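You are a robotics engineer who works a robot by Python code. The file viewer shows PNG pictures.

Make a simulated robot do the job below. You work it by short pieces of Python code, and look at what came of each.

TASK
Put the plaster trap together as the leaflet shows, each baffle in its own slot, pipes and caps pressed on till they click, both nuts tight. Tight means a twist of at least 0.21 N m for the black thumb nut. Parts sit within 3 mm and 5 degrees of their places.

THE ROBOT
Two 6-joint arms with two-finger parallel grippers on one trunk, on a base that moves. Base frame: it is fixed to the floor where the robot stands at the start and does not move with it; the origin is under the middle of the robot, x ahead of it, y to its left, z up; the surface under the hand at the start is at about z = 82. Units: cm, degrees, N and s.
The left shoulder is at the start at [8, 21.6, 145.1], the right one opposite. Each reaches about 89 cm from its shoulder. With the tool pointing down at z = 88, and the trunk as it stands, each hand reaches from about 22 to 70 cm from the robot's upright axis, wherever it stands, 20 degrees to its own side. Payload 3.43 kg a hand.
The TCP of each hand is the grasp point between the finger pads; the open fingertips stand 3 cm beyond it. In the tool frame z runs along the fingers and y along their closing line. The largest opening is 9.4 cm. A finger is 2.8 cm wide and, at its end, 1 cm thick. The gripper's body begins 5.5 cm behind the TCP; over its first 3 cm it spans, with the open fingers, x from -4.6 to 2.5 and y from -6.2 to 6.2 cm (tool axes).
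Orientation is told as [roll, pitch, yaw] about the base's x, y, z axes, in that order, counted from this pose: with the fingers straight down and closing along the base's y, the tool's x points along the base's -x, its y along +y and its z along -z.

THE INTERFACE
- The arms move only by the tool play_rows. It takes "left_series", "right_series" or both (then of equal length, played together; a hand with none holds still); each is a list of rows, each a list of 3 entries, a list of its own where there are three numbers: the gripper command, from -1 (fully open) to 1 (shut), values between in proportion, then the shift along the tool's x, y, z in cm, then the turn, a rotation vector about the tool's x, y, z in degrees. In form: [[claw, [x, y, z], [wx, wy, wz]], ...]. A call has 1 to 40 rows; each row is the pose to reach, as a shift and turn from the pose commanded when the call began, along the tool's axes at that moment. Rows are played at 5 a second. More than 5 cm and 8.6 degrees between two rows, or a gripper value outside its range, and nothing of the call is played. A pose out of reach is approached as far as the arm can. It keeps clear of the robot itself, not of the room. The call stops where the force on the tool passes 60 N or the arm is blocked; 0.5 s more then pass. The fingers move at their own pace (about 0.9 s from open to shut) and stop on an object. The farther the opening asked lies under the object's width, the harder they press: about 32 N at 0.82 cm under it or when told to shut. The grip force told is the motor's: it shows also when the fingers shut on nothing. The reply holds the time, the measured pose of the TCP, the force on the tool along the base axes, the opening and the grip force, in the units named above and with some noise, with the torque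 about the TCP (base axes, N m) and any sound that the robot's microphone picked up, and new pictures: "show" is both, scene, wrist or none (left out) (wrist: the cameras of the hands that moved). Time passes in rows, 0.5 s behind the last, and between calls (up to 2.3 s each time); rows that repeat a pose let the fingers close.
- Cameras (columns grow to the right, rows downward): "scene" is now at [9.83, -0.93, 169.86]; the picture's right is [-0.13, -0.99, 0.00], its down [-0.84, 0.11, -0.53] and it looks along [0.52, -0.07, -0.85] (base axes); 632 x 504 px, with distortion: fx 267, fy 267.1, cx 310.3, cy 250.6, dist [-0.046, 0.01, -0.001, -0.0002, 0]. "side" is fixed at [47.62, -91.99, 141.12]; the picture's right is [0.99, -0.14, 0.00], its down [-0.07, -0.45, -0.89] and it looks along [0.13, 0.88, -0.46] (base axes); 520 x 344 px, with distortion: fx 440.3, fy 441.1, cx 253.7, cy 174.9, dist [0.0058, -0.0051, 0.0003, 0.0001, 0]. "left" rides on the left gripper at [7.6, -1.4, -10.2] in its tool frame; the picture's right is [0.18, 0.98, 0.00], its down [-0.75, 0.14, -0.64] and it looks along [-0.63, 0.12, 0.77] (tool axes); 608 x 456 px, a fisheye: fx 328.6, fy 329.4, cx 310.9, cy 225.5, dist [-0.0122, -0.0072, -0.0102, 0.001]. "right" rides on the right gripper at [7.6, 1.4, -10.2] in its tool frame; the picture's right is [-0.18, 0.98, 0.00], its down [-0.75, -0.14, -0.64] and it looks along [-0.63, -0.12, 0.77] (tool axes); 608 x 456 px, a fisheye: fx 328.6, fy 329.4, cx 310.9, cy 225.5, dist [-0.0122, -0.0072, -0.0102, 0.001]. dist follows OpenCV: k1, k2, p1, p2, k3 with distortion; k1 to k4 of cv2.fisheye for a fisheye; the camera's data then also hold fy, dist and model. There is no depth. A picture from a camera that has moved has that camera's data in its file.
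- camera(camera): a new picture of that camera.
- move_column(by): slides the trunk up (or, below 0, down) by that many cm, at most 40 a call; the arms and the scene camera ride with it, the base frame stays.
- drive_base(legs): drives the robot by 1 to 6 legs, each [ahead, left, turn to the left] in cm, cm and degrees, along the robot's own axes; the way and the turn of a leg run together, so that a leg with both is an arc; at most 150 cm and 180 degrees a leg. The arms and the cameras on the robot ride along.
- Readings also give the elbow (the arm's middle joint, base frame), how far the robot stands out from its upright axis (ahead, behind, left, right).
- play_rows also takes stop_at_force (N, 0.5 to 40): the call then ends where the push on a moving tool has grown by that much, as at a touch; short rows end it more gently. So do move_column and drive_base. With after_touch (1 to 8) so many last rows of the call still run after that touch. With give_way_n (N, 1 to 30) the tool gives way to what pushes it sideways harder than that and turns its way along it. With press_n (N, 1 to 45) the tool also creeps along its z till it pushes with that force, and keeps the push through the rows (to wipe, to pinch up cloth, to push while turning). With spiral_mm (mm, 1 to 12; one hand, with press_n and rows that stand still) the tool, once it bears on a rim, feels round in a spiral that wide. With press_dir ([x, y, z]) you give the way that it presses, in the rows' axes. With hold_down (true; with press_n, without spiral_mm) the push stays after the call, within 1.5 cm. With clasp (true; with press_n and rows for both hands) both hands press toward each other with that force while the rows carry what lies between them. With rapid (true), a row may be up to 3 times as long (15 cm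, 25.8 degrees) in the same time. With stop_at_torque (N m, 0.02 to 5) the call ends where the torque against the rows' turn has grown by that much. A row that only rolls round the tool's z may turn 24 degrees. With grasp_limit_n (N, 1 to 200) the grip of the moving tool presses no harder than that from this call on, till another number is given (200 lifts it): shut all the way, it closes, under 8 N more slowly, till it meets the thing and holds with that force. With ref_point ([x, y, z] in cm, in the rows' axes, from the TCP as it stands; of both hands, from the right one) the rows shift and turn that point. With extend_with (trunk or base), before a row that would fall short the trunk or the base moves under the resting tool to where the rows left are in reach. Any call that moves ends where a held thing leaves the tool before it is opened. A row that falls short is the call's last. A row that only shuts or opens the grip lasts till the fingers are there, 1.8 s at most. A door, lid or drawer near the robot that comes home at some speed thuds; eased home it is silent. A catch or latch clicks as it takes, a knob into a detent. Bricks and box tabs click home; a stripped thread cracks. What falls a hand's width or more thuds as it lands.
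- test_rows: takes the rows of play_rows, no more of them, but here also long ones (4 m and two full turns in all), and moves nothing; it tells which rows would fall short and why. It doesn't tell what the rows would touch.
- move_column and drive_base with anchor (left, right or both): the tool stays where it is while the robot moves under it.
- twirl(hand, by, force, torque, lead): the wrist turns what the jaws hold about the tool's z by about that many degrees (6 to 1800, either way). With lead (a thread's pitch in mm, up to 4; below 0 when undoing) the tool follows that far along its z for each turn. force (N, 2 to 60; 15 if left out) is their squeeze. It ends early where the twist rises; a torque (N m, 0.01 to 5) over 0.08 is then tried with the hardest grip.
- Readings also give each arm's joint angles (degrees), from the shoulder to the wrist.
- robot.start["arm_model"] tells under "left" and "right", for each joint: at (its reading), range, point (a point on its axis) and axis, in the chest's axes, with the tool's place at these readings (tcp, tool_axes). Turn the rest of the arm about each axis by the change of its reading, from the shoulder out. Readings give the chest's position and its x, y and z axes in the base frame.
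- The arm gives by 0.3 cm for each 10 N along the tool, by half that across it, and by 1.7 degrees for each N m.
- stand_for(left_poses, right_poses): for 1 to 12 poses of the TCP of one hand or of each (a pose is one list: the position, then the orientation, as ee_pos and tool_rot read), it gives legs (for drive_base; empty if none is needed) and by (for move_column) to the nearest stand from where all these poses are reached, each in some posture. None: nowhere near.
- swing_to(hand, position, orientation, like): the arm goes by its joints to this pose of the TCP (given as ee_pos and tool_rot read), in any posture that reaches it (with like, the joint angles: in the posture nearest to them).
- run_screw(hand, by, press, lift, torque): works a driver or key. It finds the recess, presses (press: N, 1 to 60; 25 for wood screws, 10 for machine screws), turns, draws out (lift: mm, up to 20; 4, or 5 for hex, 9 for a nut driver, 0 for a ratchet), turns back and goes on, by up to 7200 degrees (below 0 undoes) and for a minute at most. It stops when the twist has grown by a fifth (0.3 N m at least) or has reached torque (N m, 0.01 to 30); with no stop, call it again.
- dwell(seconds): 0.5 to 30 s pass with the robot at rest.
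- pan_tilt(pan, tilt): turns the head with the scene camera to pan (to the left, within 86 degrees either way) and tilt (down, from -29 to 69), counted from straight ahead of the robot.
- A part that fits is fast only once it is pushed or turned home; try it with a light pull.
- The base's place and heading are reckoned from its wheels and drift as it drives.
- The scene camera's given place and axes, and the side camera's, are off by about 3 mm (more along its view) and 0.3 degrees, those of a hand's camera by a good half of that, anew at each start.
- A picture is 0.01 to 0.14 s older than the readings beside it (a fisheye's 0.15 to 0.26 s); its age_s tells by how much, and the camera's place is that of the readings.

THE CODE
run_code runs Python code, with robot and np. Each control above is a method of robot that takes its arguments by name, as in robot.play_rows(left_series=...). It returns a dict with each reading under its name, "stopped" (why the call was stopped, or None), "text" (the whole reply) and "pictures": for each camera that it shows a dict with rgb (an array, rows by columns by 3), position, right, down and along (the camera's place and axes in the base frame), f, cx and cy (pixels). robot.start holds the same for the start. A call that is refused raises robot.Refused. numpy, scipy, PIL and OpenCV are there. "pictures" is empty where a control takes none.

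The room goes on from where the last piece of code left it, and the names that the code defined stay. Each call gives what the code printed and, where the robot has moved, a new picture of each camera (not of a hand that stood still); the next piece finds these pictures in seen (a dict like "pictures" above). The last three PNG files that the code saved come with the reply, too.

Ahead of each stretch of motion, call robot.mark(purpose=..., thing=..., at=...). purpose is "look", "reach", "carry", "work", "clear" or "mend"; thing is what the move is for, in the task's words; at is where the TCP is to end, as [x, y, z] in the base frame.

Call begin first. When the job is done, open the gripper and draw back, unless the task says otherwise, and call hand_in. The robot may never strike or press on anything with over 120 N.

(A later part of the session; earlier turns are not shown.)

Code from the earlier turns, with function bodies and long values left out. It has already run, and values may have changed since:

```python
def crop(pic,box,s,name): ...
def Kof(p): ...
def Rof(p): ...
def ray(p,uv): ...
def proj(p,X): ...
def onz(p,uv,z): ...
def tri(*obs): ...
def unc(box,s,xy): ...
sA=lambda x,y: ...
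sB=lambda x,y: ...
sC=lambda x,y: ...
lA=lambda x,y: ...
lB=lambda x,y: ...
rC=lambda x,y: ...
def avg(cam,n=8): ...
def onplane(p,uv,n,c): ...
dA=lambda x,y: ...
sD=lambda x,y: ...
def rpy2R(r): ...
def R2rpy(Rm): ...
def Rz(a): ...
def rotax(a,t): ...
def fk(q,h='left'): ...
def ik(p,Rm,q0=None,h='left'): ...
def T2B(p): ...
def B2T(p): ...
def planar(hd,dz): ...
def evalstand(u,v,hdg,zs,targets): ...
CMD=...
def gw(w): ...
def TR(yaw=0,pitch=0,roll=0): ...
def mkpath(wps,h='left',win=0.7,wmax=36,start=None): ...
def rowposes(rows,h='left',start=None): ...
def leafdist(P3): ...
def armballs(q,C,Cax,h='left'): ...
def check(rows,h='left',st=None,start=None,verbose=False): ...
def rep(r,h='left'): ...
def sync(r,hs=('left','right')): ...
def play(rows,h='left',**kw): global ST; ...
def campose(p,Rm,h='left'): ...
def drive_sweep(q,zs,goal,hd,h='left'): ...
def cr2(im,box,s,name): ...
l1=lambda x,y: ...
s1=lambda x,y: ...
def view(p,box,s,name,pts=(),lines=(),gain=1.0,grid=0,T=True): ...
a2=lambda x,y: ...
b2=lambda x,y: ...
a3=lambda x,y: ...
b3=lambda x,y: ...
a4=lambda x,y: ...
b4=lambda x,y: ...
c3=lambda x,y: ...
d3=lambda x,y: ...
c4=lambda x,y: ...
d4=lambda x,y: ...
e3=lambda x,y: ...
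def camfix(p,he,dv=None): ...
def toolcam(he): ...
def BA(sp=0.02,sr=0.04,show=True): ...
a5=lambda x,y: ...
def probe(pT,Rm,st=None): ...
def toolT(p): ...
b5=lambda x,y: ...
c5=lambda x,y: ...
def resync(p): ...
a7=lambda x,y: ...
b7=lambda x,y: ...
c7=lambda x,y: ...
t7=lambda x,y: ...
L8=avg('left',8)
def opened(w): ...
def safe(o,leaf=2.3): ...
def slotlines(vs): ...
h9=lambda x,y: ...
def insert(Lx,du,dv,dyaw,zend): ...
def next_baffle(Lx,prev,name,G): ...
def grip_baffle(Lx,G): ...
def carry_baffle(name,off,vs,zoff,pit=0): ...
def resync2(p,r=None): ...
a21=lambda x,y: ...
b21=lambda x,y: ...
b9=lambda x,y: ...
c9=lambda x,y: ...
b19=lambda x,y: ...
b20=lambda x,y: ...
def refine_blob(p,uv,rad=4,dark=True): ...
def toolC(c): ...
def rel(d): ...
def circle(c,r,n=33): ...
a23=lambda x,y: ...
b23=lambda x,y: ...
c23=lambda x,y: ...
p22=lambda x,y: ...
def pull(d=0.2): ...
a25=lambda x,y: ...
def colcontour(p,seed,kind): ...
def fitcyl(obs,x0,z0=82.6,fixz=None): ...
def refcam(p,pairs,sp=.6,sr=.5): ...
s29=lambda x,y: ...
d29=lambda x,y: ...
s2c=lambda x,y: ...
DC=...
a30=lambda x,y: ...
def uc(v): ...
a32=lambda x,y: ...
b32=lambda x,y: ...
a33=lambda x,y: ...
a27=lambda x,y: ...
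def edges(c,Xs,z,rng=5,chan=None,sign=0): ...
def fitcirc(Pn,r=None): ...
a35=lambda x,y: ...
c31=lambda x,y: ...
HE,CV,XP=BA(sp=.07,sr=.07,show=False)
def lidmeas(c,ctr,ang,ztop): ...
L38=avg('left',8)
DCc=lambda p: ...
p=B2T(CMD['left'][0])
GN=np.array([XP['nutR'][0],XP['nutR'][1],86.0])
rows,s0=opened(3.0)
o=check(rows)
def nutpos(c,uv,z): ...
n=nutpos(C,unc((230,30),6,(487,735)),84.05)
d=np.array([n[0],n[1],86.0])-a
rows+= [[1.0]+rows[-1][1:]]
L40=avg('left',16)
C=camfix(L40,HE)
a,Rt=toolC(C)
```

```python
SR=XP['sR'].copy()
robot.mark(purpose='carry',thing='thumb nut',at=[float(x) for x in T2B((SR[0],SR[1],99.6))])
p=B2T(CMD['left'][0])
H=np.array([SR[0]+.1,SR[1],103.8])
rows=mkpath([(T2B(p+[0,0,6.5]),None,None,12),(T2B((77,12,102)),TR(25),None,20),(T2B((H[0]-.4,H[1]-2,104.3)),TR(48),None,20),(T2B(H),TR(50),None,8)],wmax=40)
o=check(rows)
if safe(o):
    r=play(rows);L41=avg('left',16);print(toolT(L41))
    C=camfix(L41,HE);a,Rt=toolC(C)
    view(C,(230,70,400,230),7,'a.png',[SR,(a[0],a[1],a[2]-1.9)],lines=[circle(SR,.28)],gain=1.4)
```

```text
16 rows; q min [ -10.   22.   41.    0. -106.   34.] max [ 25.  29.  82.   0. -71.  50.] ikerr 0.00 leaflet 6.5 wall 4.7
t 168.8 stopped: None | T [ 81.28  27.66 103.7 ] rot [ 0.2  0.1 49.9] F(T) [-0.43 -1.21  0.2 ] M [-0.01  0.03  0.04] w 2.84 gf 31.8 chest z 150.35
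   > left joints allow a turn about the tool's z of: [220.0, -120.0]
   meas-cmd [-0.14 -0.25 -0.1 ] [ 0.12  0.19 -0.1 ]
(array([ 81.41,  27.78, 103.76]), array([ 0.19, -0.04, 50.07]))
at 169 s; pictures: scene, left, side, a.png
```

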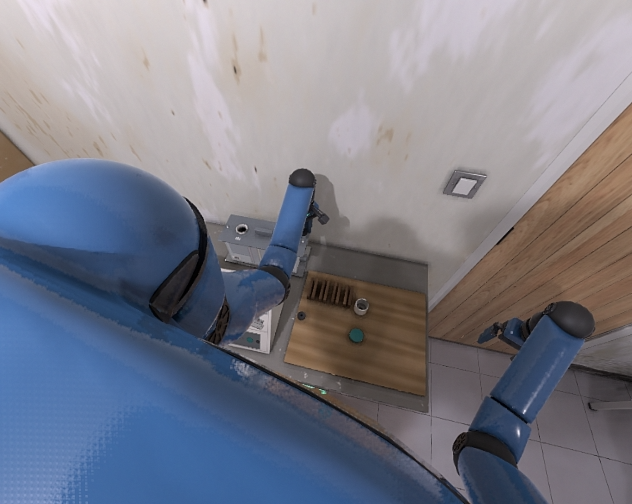

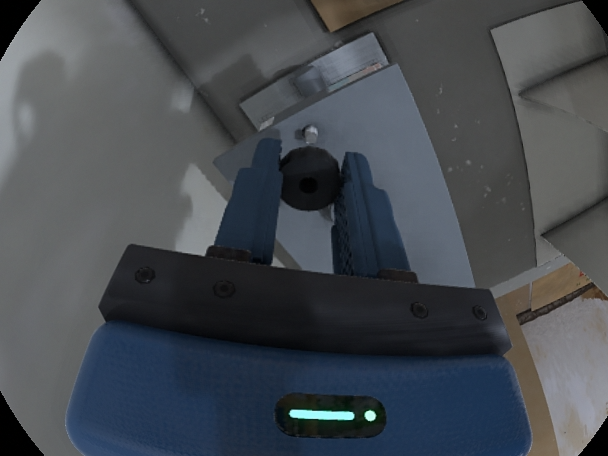

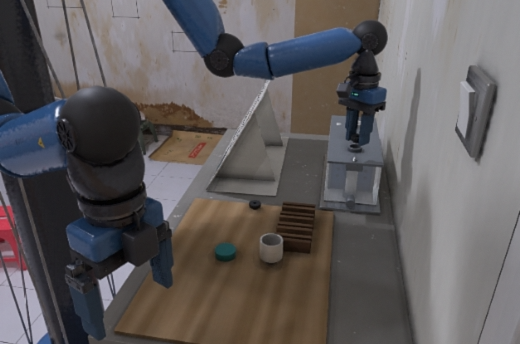

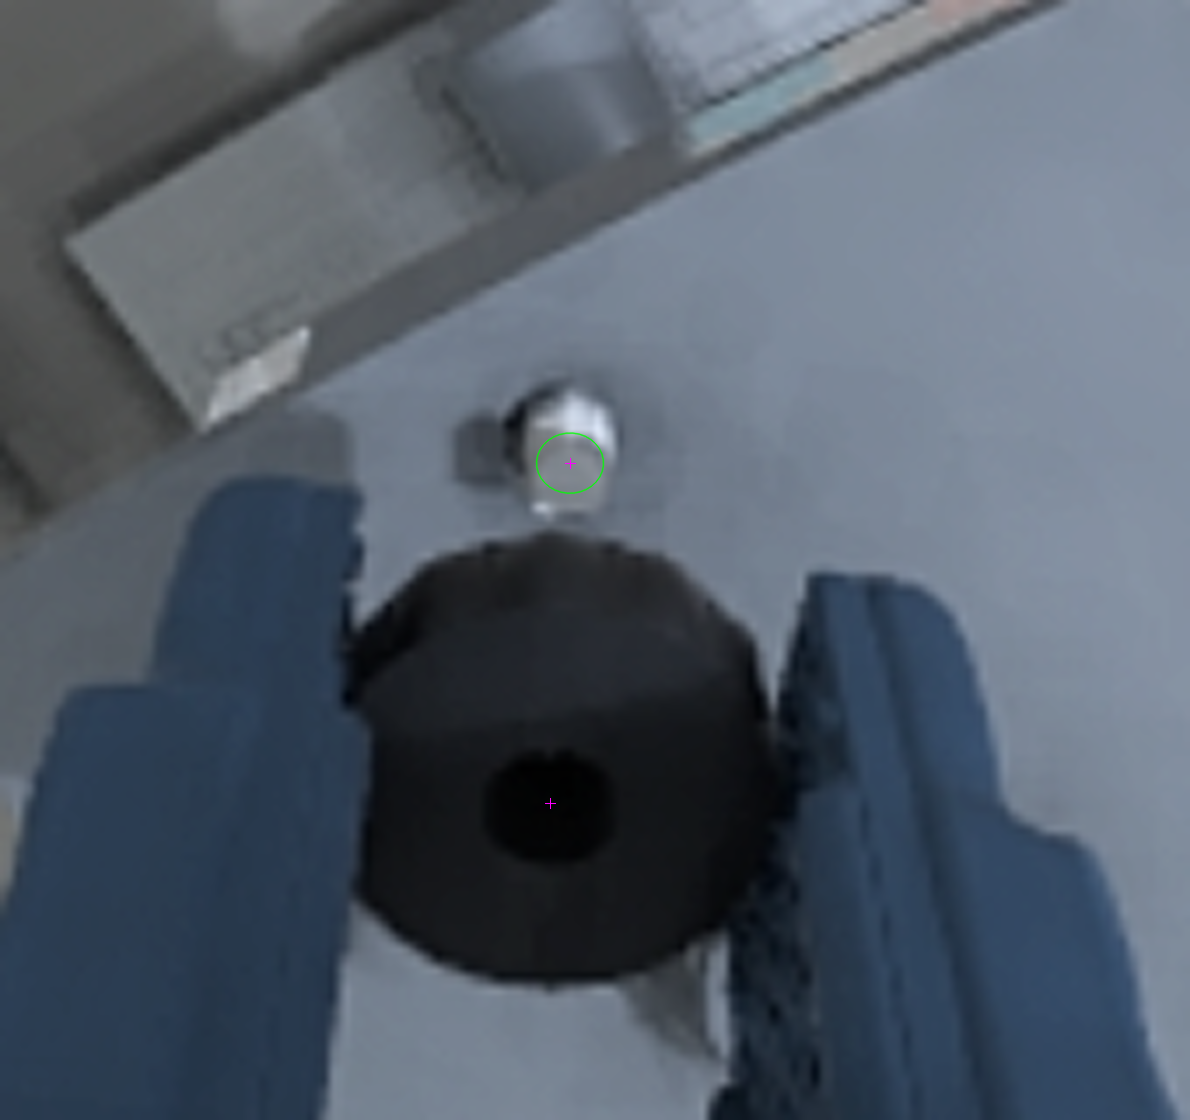

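```python
view(C,(290,115,332,155),22,'a.png',lines=[circle(SR,.28),circle(SR-[0,0,.25],.4),circle((SR[0],SR[1],95.68),.4)],gain=1.2)
view(C,(350,20,540,240),5.5,'b.png',[XP[k] for k in ('spot2','spot3','spot4','spot5','spot6','plateR')],gain=1.4)
```

```text
at 169 s; pictures: a.png, b.png
```

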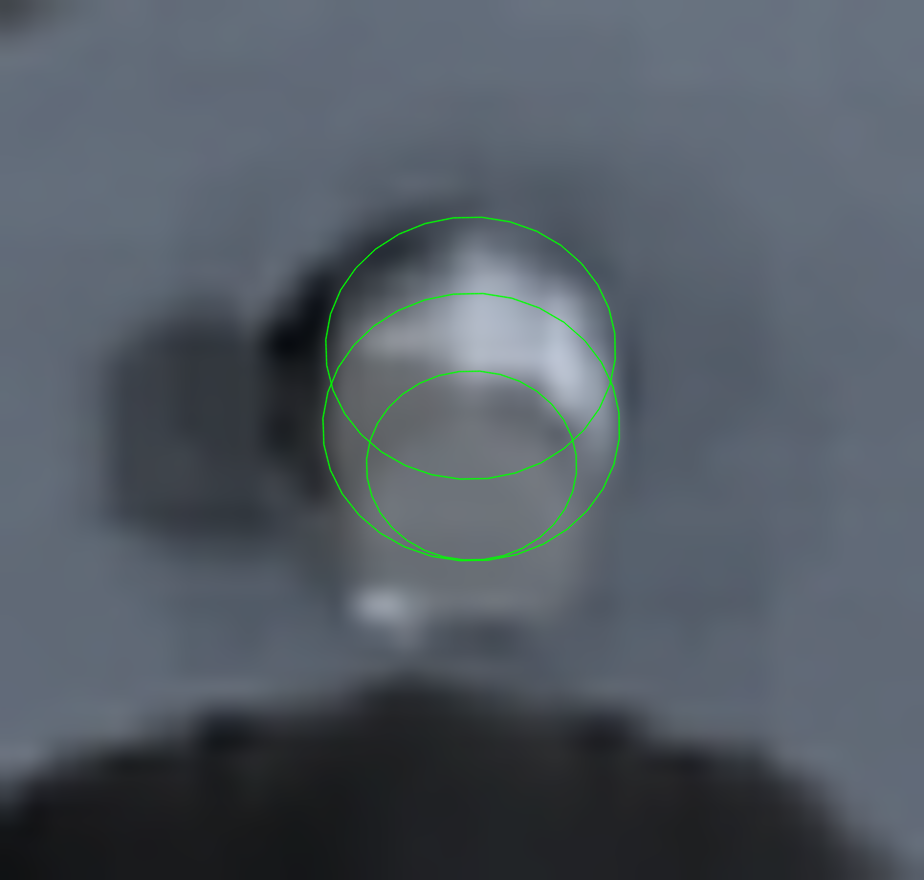

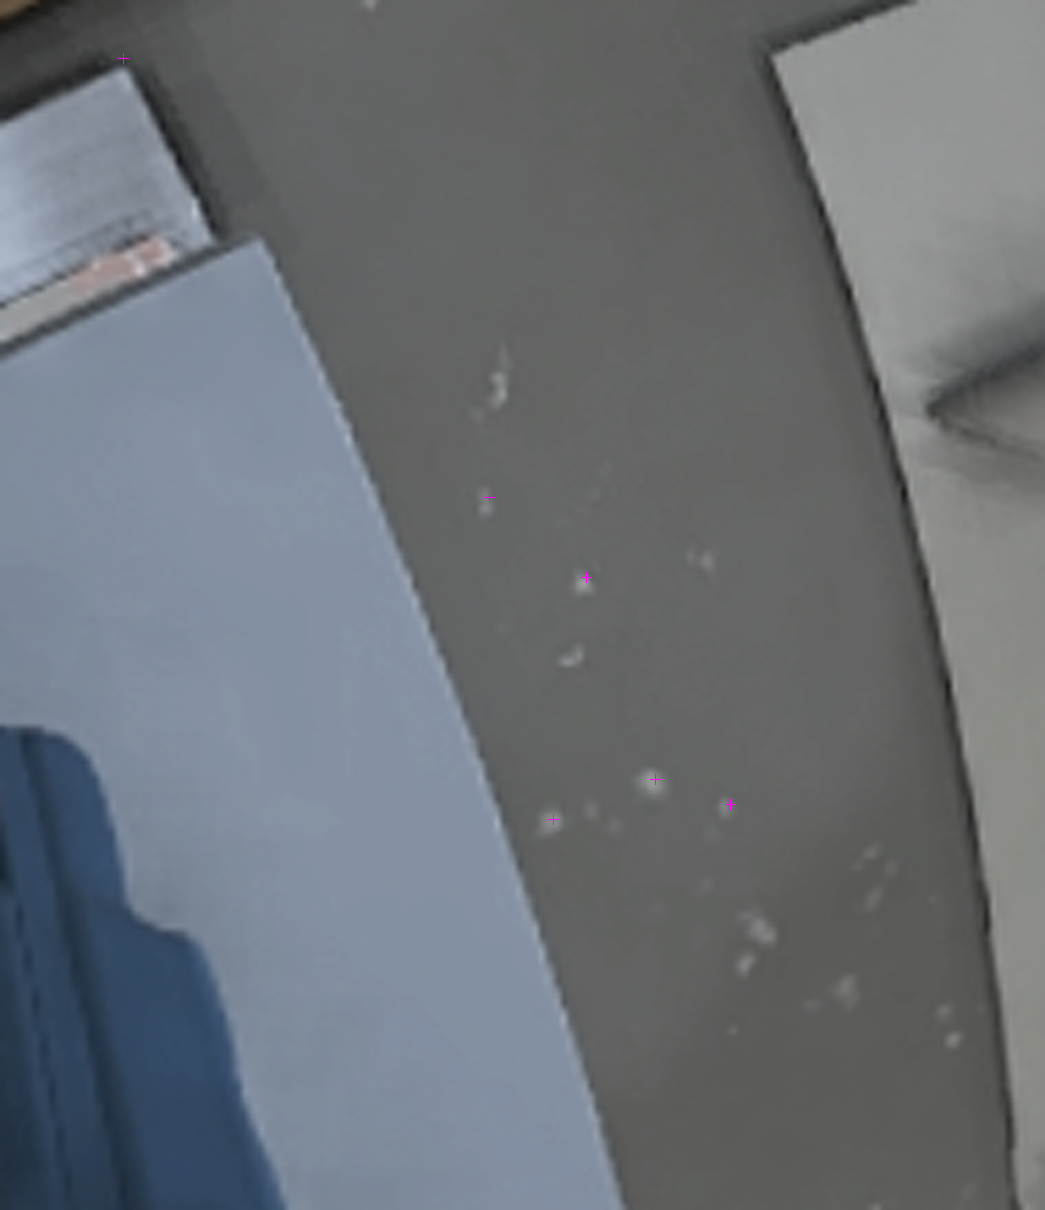

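```python
s=B2T(onz(C,unc((290,115),22,(467,505)),96.47));n=B2T(onz(C,unc((230,70),7,(549,806)),a[2]-1.88));d=s-n;print(s,n,d)
rows=mkpath([(rel((d[0],d[1],-2.0)),None,None,2.5),(rel((d[0],d[1],-3.3)),None,None,2.5),(rel((d[0],d[1],-5.0)),None,None,1.2)],win=.3)
r=play(rows,stop_at_force=3);L42=avg('left',12);print(toolT(L42));D42=avg('side',12)
C=camfix(L42,HE);a,Rt=toolC(C)
view(C,(230,90,400,250),7,'a.png',[(a[0],a[1],a[2]-1.9)],gain=1.8)
view(D42,(325,125,385,185),15,'c.png',gain=1.5)
```

```text
[81.39 28.01 96.47] [ 81.43  27.78 101.88] [-0.03  0.23 -5.41]
t 172.2 stopped: stopped in row 14 (left hand): the force on the tool changed by as much as was asked; the commanded pose now lies on the row's line, as far along as the tool got | T [81.25 27.91 99.23] rot [ 0.2  0.1 49.9] F(T) [ 0.06  0.13 -1.5 ] M [-0.04 -0.04  0.  ] w 2.84 gf 31.7 chest z 150.35
   > left joints allow a turn about the tool's z of: [220.0, -120.0]
   > stopped in row 14 (left hand): the force on the tool changed by as much as was asked; the commanded pose now lies on the row's line, as far along as the tool got
   meas-cmd [0. 0. 0.] [0. 0. 0.]
(array([81.29, 27.87, 99.28]), array([ 0.25,  0.  , 49.96]))
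at 172 s; pictures: scene, left, side, a.png, c.png
```

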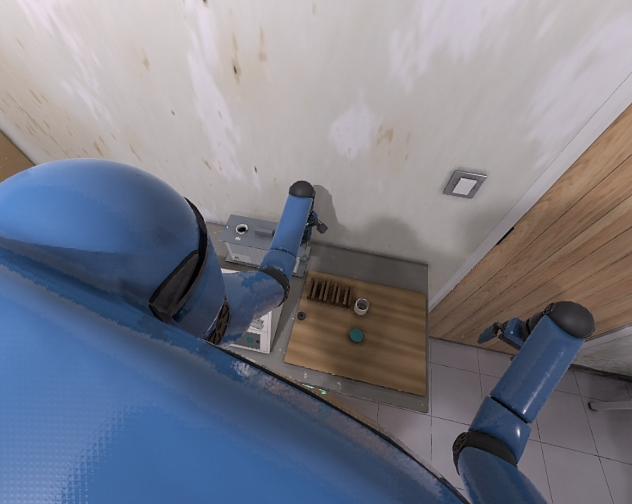

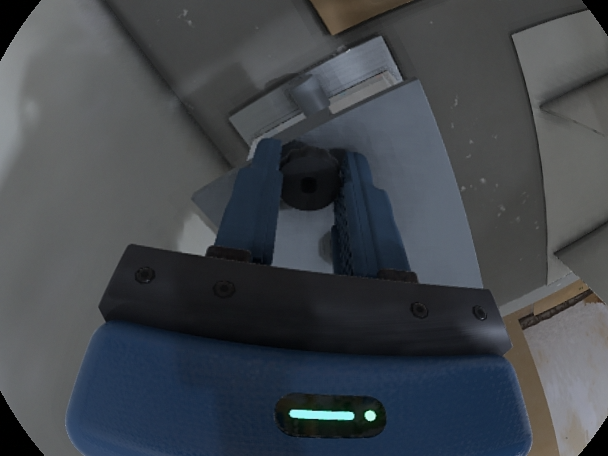

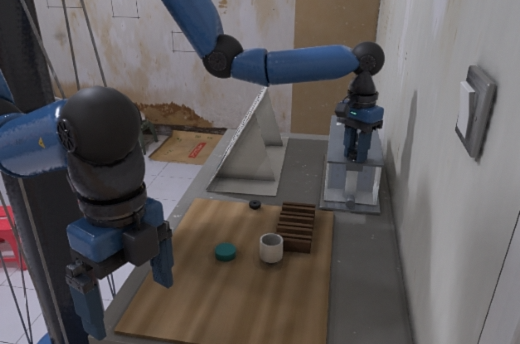

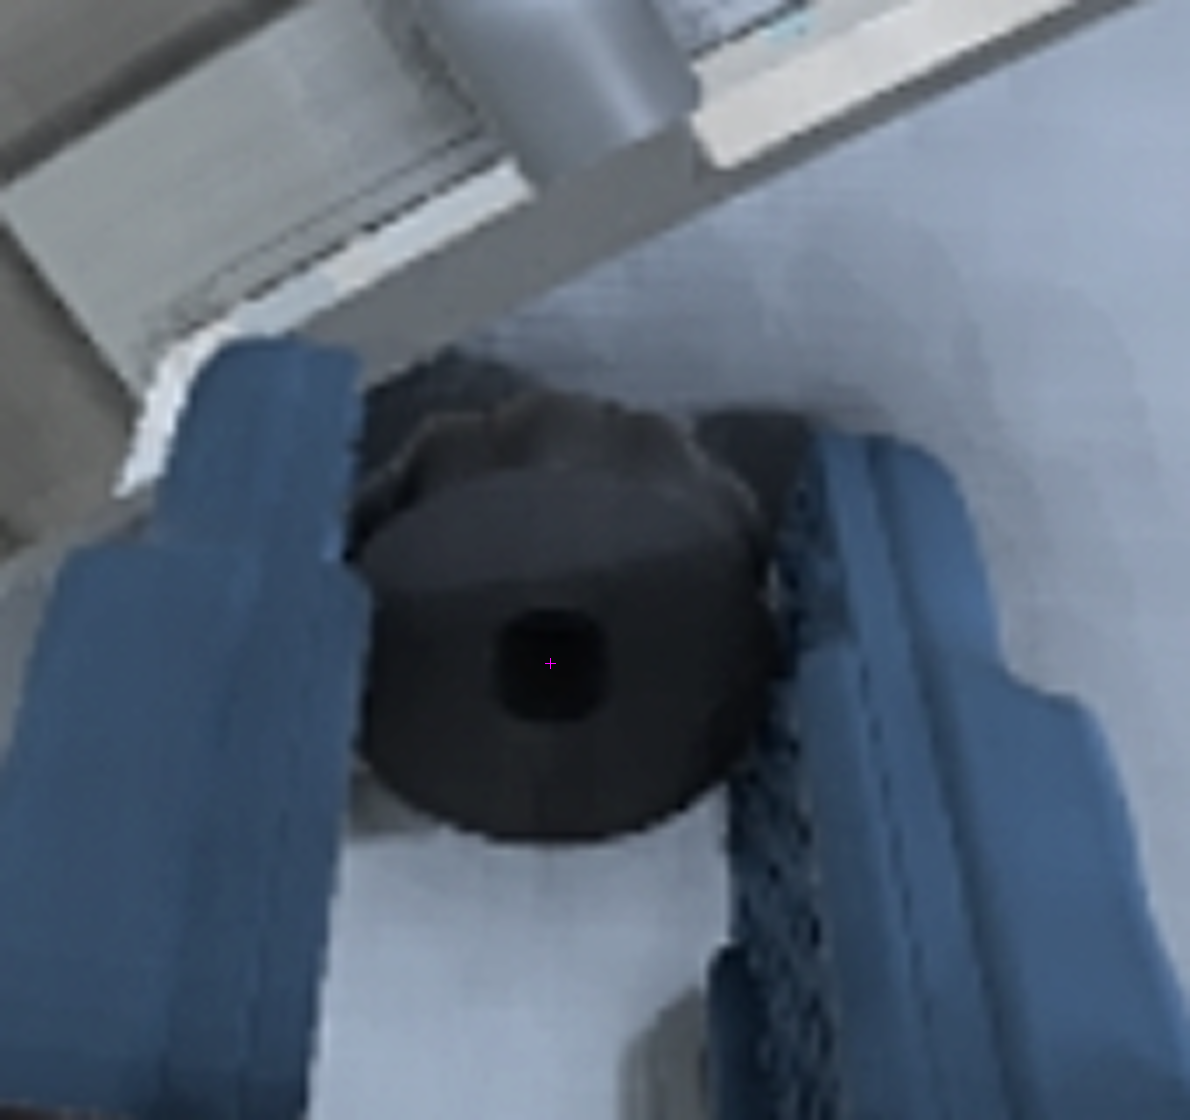

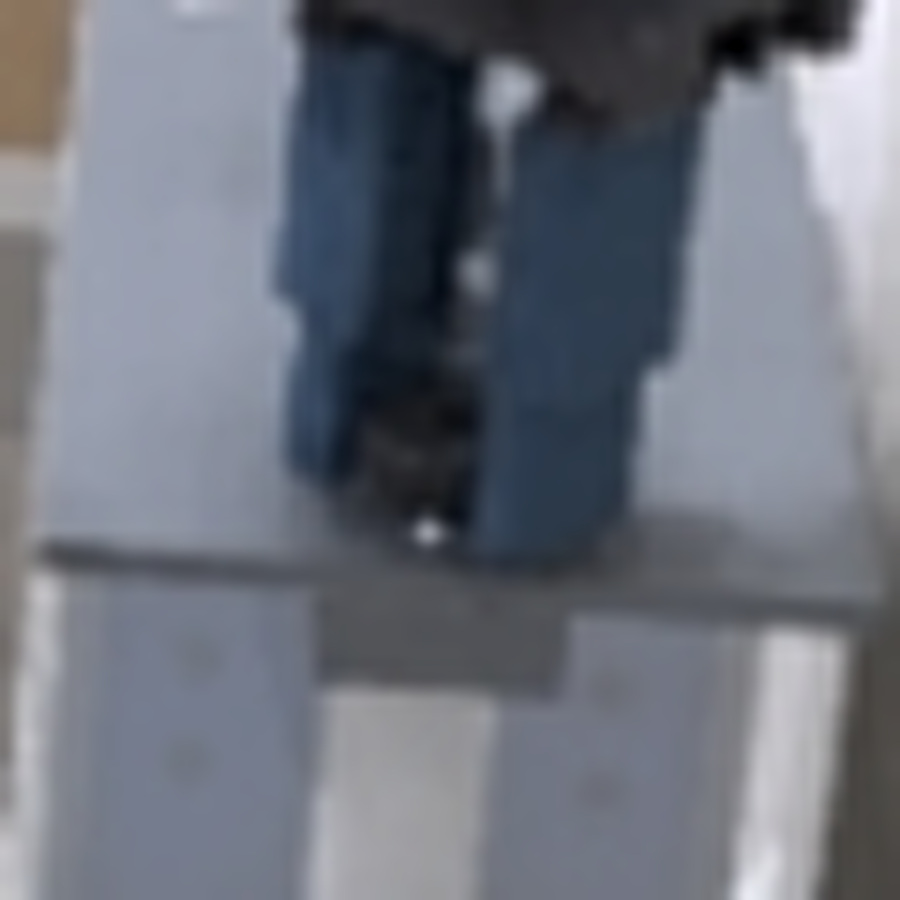

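```python
robot.mark(purpose='work',thing='thumb nut',at=[float(x) for x in T2B((SR[0],SR[1],98.95))])
r=robot.twirl(hand='left',by=1260,force=15,torque=0.3,lead=1.25);ST=r;print(r['text']);rep(r)
L43=avg('left',12);print(toolT(L43));D43=avg('side',12)
C=camfix(L43,HE);a,Rt=toolC(C)
view(C,(230,90,400,250),7,'a.png',[(SR[0],SR[1],97.05)],gain=1.8)
view(D43,(325,125,385,185),15,'c.png',gain=1.5)
```

```text
clock: 232.6
left_ee_pos: [85.82, -0.35, 99.17]
left_tool_rot: [0.1, 0.1, -169.8]
left_ft_force: [0.4, 0.4, 0.3]
left_mean force: [-0.35, 0.22, -0.55]
left_wrist_torque: [0.02, 0.0, 0.0]
left_gripper_width: 4.42
left_gripper_force: 0.0
left_joint angles: [24.7, 25.0, 0.0, 72.6, 0.1, -97.4, -150.7]
left_elbow: [55.74, 10.15, 119.34]
right_ee_pos: [39.35, -49.8, 105.31]
right_tool_rot: [0.0, -0.1, -43.8]
right_ft_force: [-0.7, -0.7, -0.5]
right_mean force: [0.02, -0.06, 0.1]
right_wrist_torque: [0.0, -0.03, -0.04]
right_gripper_width: 9.38
right_gripper_force: 0.1
right_joint angles: [4.3, 20.1, 0.0, 91.5, 0.0, -111.7, -4.3]
right_elbow: [18.65, -26.79, 117.87]
trunk travel left (down, up): [-83.5, 0.5]
robot x, y, heading: [17.36, 6.08, -43.8]
stands out: [59.5, 40.5, 52.5, 37.2]
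chest position: [17.27, 6.1, 150.35]
chest axes: [[0.7223, -0.6916, -0.0002], [0.6916, 0.7223, 0.0], [0.0002, -0.0002, 1.0]]
head pan, tilt: [38.0, 55.0]
fingers rolled: 1100.0
strokes: 7
t 232.6 stopped: None | T [81.16 27.89 99.17] rot [   0.1    0.1 -150.6] F(T) [0.25 0.51 0.3 ] M [0.02 0.01 0.  ] w 4.42 gf 0.0 chest z 150.35
   > fingers rolled: 1100.0
   > strokes: 7
(array([81.27, 28.07, 99.24]), array([   0.14,    0.19, -150.56]))
at 233 s; pictures: scene, left, side, a.png, c.png
```

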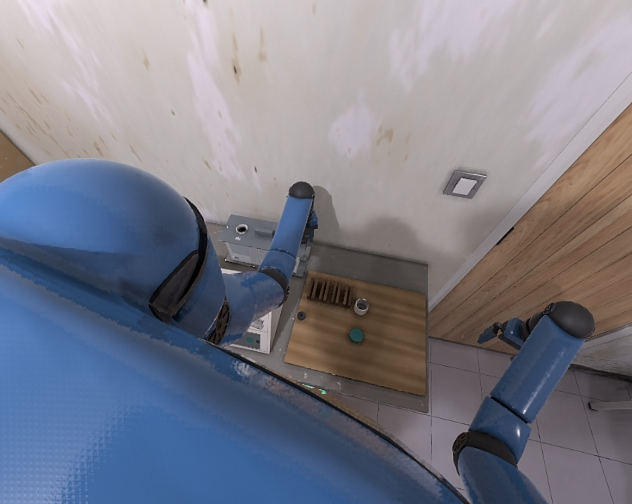

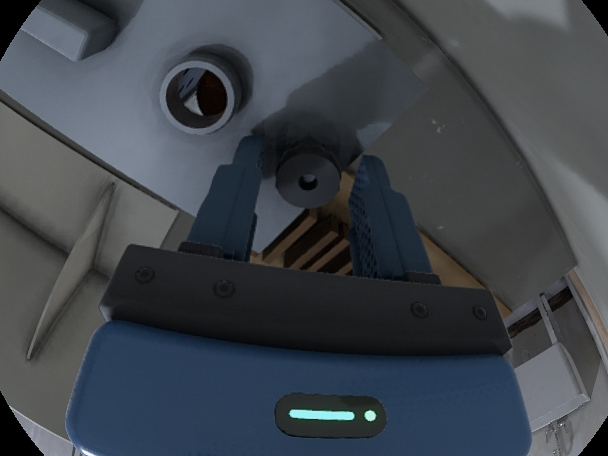

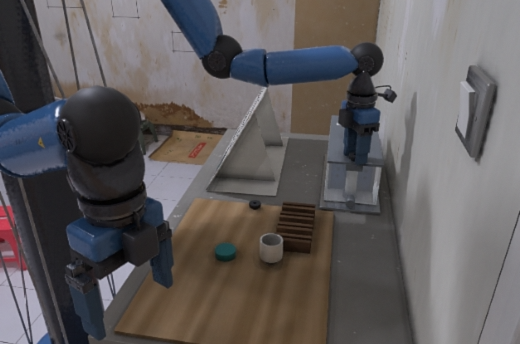

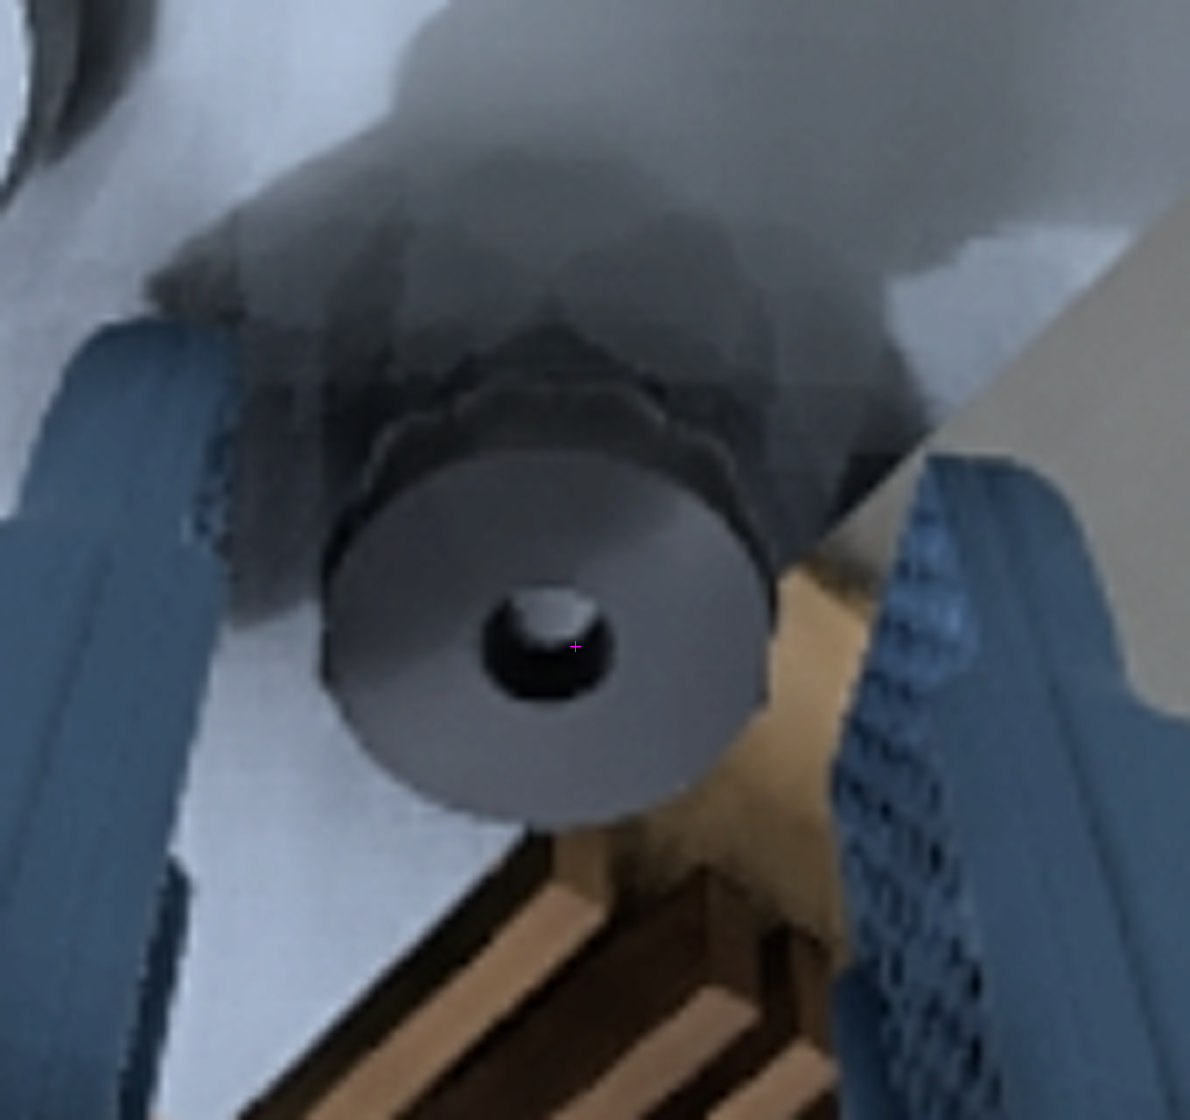

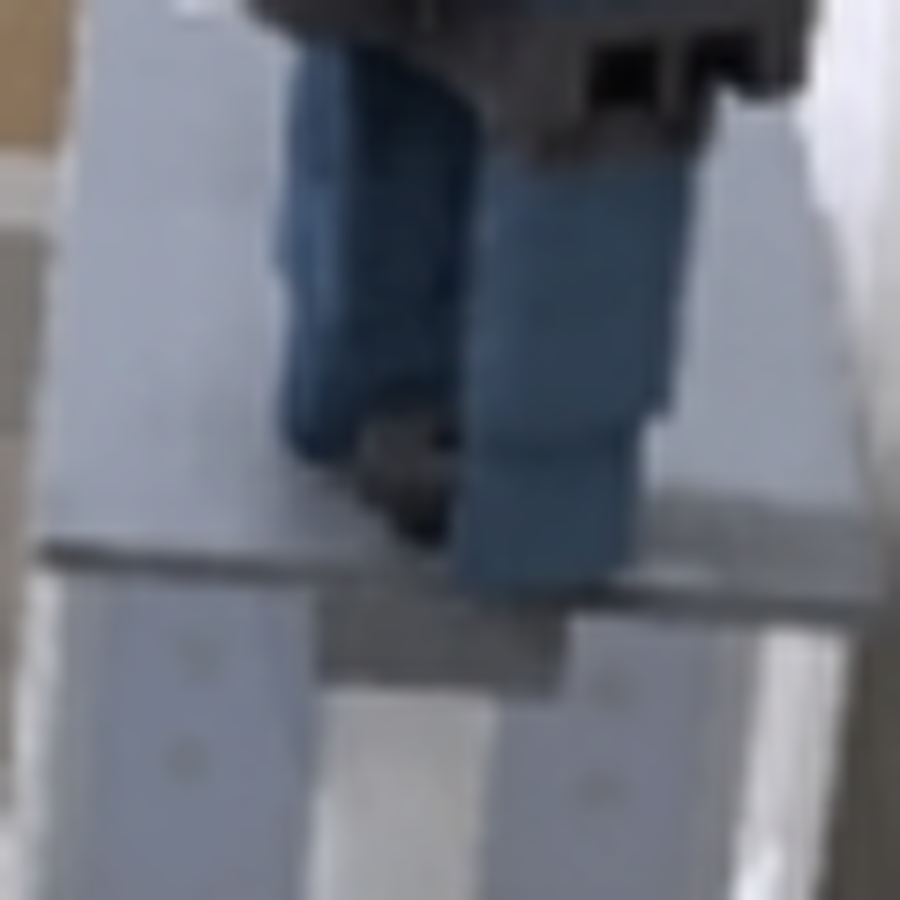

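```python
r=robot.twirl(hand='left',by=720,force=15,torque=0.3,lead=1.25);ST=r;rep(r)
L44=avg('left',12);print(toolT(L44))
C=camfix(L44,HE);a,Rt=toolC(C)
view(C,(230,90,400,250),7,'a.png',[(SR[0],SR[1],97.05)],gain=1.8)
```

```text
t 274.2 stopped: the twist at the wrist rose to the torque asked for | T [81.27 28.01 98.93] rot [-0.1 -0.5 14.2] F(T) [ 0.26 -0.44 -0.4 ] M [-0.05  0.02 -0.01] w 4.25 gf 0.1 chest z 150.35
   > fingers rolled: 364.0
   > strokes: 5
   > stopped: the twist at the wrist rose to the torque asked for
(array([81.19, 27.99, 99.03]), array([ 0.01, -0.67, 14.14]))
at 274 s; pictures: scene, left, side, a.png
```

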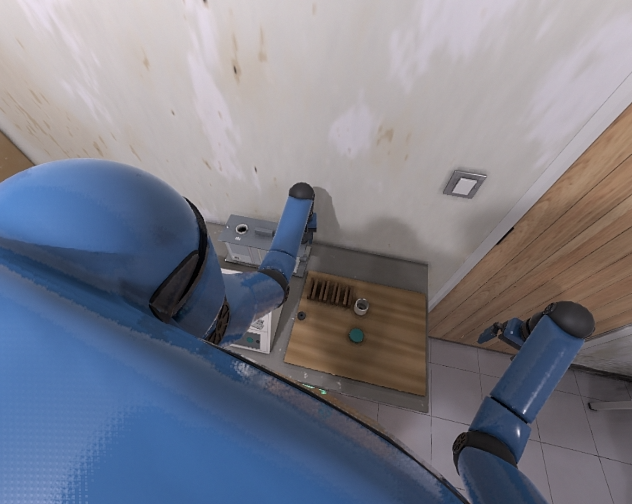

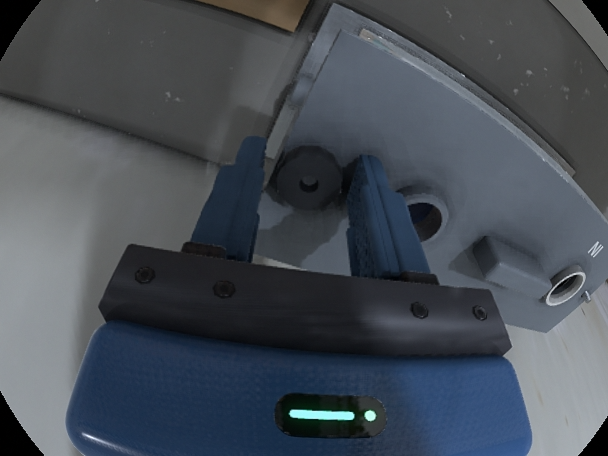

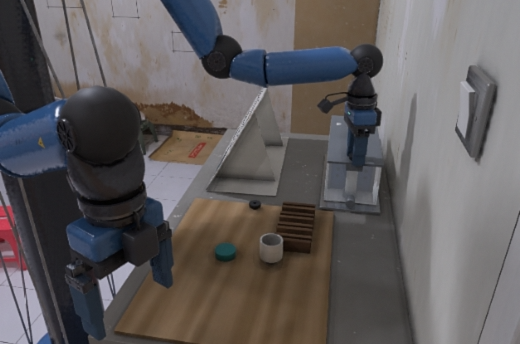

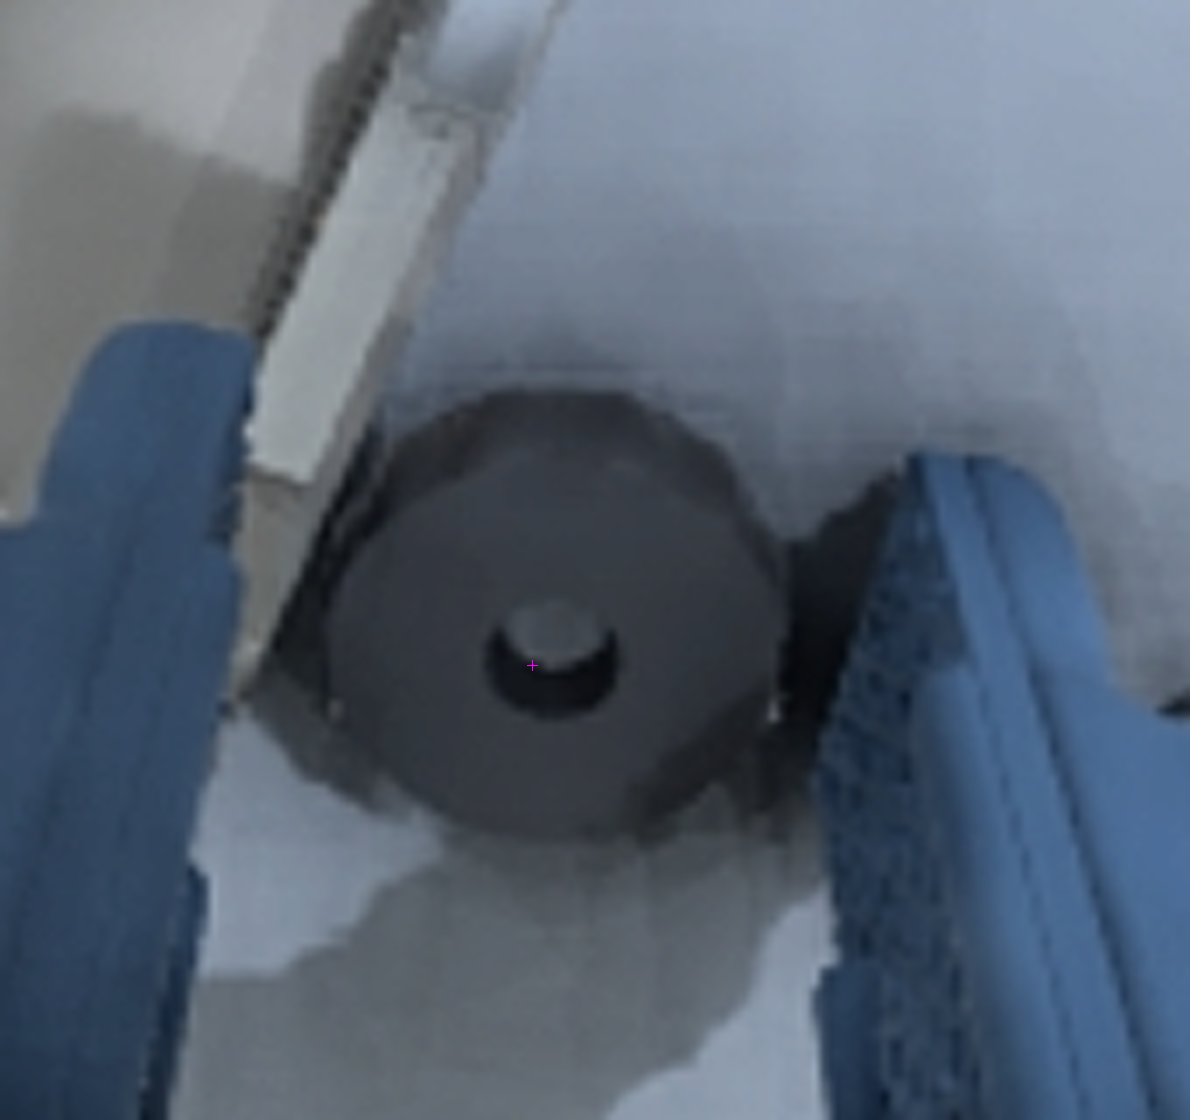

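```python
resync2(L44);CMD['left'][2]=gw(4.3);p=B2T(CMD['left'][0])
GN2=np.array([XP['nutL'][0],XP['nutL'][1],86.0])
robot.mark(purpose='reach',thing='second thumb nut',at=[float(x) for x in T2B(GN2)])
rows=mkpath([(T2B((p[0],p[1],103)),None,None,10),(T2B((70,21.5,101)),TR(52),gw(4.4),18),(T2B(GN2+[1,-.8,8.5]),TR(88),None,18),(T2B(GN2+[0,0,3.6]),TR(90),None,10)],wmax=40)
o=check(rows);print(o[:,7].round(1));probe(GN2,TR(90))
if safe(o):
    r=play(rows);L45=avg('left',16);print(toolT(L45))
    C=camfix(L45,HE)
    view(C,(230,60,400,220),7,'a.png',[XP['nutL']],lines=[circle(XP['nutL'],1.45)],gain=1.8)
```

```text
18 rows; q min [  13.  -12.   73.   -0. -108.   14.] max [ 25.  25. 108.   0. -89. 101.] ikerr 0.00 leaflet 3.2 wall 6.1
[4.4 4.7 5.2 5.4 4.9 4.7 5.2 5.7 6.2 5.8 4.6 4.5 3.6 3.2 3.2 3.2 3.3 3.3]
[57.8  22.63 86.  ] q [ 14. -11.  94.   0. -83. 101.] err 0.00 leaf 3.8 (ball 7)
t 278.3 stopped: None | T [57.88 22.46 89.41] rot [ 0.   0.  90.4] F(T) [ 0.42 -0.6  -1.1 ] M [-0.    0.03 -0.01] w 4.34 gf 0.0 chest z 150.35
   > left joints allow a turn about the tool's z of: [270.0, -70.0]
   meas-cmd [ 0.09 -0.17 -0.19] [0.  0.  0.4]
(array([57.93, 22.43, 89.46]), array([ 0.11,  0.06, 90.46]))
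at 278 s; pictures: scene, left, side, a.png
```

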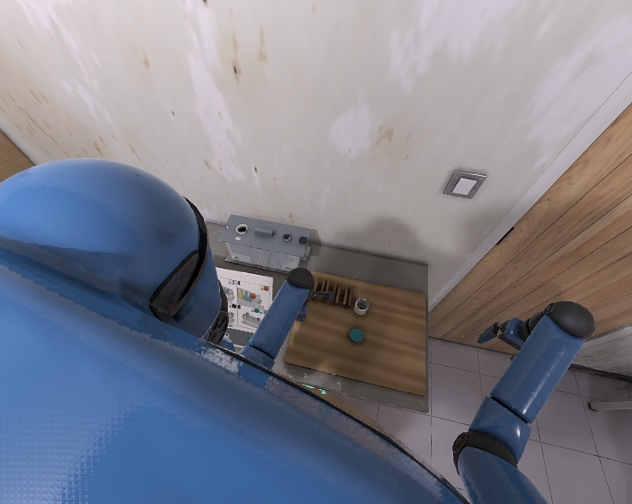

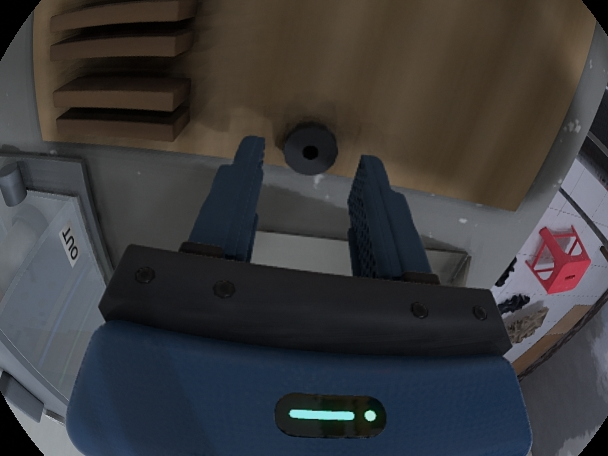

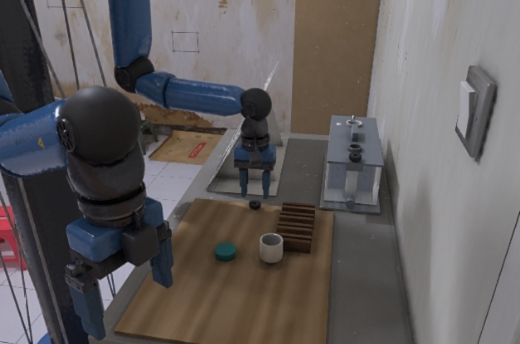

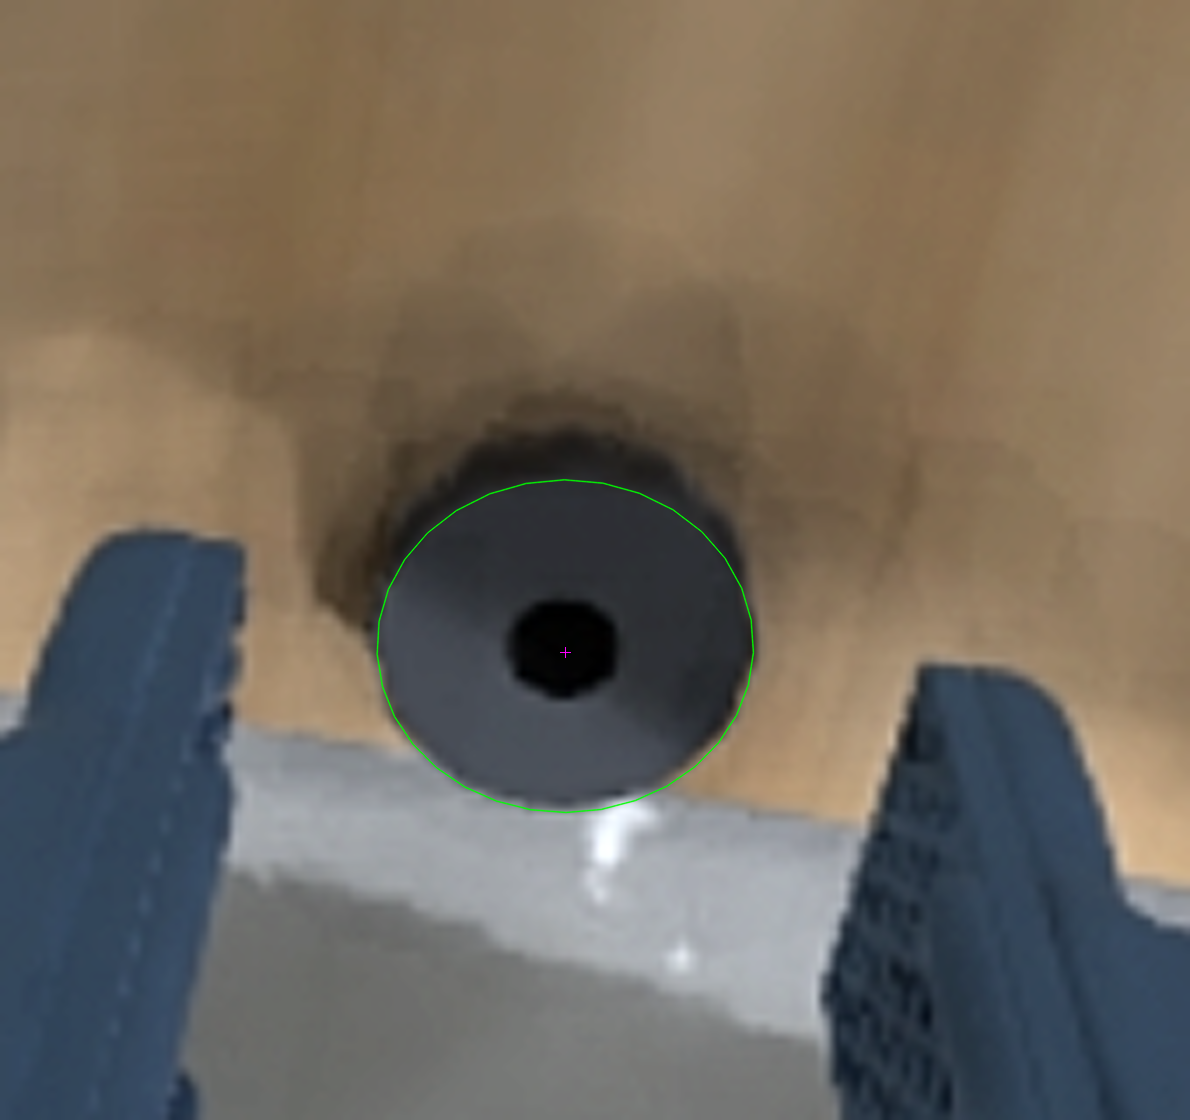

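```python
n=nutpos(C,unc((230,60),7,(563,648)),84.05);a,Rt=toolC(C);d=np.array([n[0],n[1],85.95])-a;print(n,a,d)
rows=mkpath([(rel((d[0],d[1],-1.3)),None,None,5),(rel(d),None,gw(4.0),5)],win=.5)
rows+= [[1.0]+rows[-1][1:]]
r=play(rows,stop_at_force=8);L46=avg('left',8);print(toolT(L46))
if not r['stopped'] and 2.6<r['left_gripper_width']<3.1:
    SL=XP['sL'].copy()
    robot.mark(purpose='carry',thing='second thumb nut',at=[float(x) for x in T2B((SL[0],SL[1],99.3))])
    p=B2T(CMD['left'][0]);H=np.array([SL[0],SL[1]+.1,103.8])
    rows=mkpath([(T2B(p+[0.3,-.3,6]),None,None,12),(T2B((69,21,101)),None,None,20),(T2B((78,33,104.5)),None,None,20),(T2B((H[0]-.3,H[1]-2,104.3)),None,None,20),(T2B(H),TR(90),None,8)],wmax=40)
    o=check(rows)
    if safe(o):
        r=play(rows);L47=avg('left',16);print(toolT(L47))
        C=camfix(L47,HE);a,Rt=toolC(C)
        view(C,(230,70,400,230),7,'a.png',[SL,(a[0],a[1],a[2]-1.88)],gain=1.4)
        view(C,(290,115,332,155),22,'b.png',lines=[circle(SL,.28),circle(SL-[0,0,.25],.4),circle((SL[0],SL[1],95.6),.4)],gain=1.2)
```

```text
[57.82 22.6  84.05] [57.93 22.43 89.46] [-0.11  0.17 -3.51]
t 281.3 stopped: None | T [57.73 22.68 85.91] rot [ 0.1  0.  90.4] F(T) [-0.84 -1.24  0.2 ] M [-0.01  0.01  0.03] w 2.86 gf 32.3 chest z 150.35
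   > left joints allow a turn about the tool's z of: [270.0, -70.0]
   meas-cmd [ 0.05 -0.12 -0.18] [0.03 0.09 0.4 ]
(array([57.97, 22.79, 86.11]), array([ 0.26, -0.  , 90.37]))
21 rows; q min [  14.  -12.   52.   -0. -110.   59.] max [ 55.  42. 106.  -0. -83. 101.] ikerr 0.00 leaflet 3.0 wall 4.1
t 285.7 stopped: None | T [ 81.12  58.03 103.73] rot [-0.2  0.  90.3] F(T) [-0.2  -1.24  0.1 ] M [ 0.03 -0.02  0.01] w 2.86 gf 31.9 chest z 150.35
   > left joints allow a turn about the tool's z of: [230.0, -110.0]
   meas-cmd [ 0.01 -0.02 -0.07] [-0.07 -0.19  0.3 ]
(array([ 81.16,  57.94, 103.79]), array([-0.08, -0.04, 90.45]))
at 286 s; pictures: scene, left, side, a.png, b.png
```

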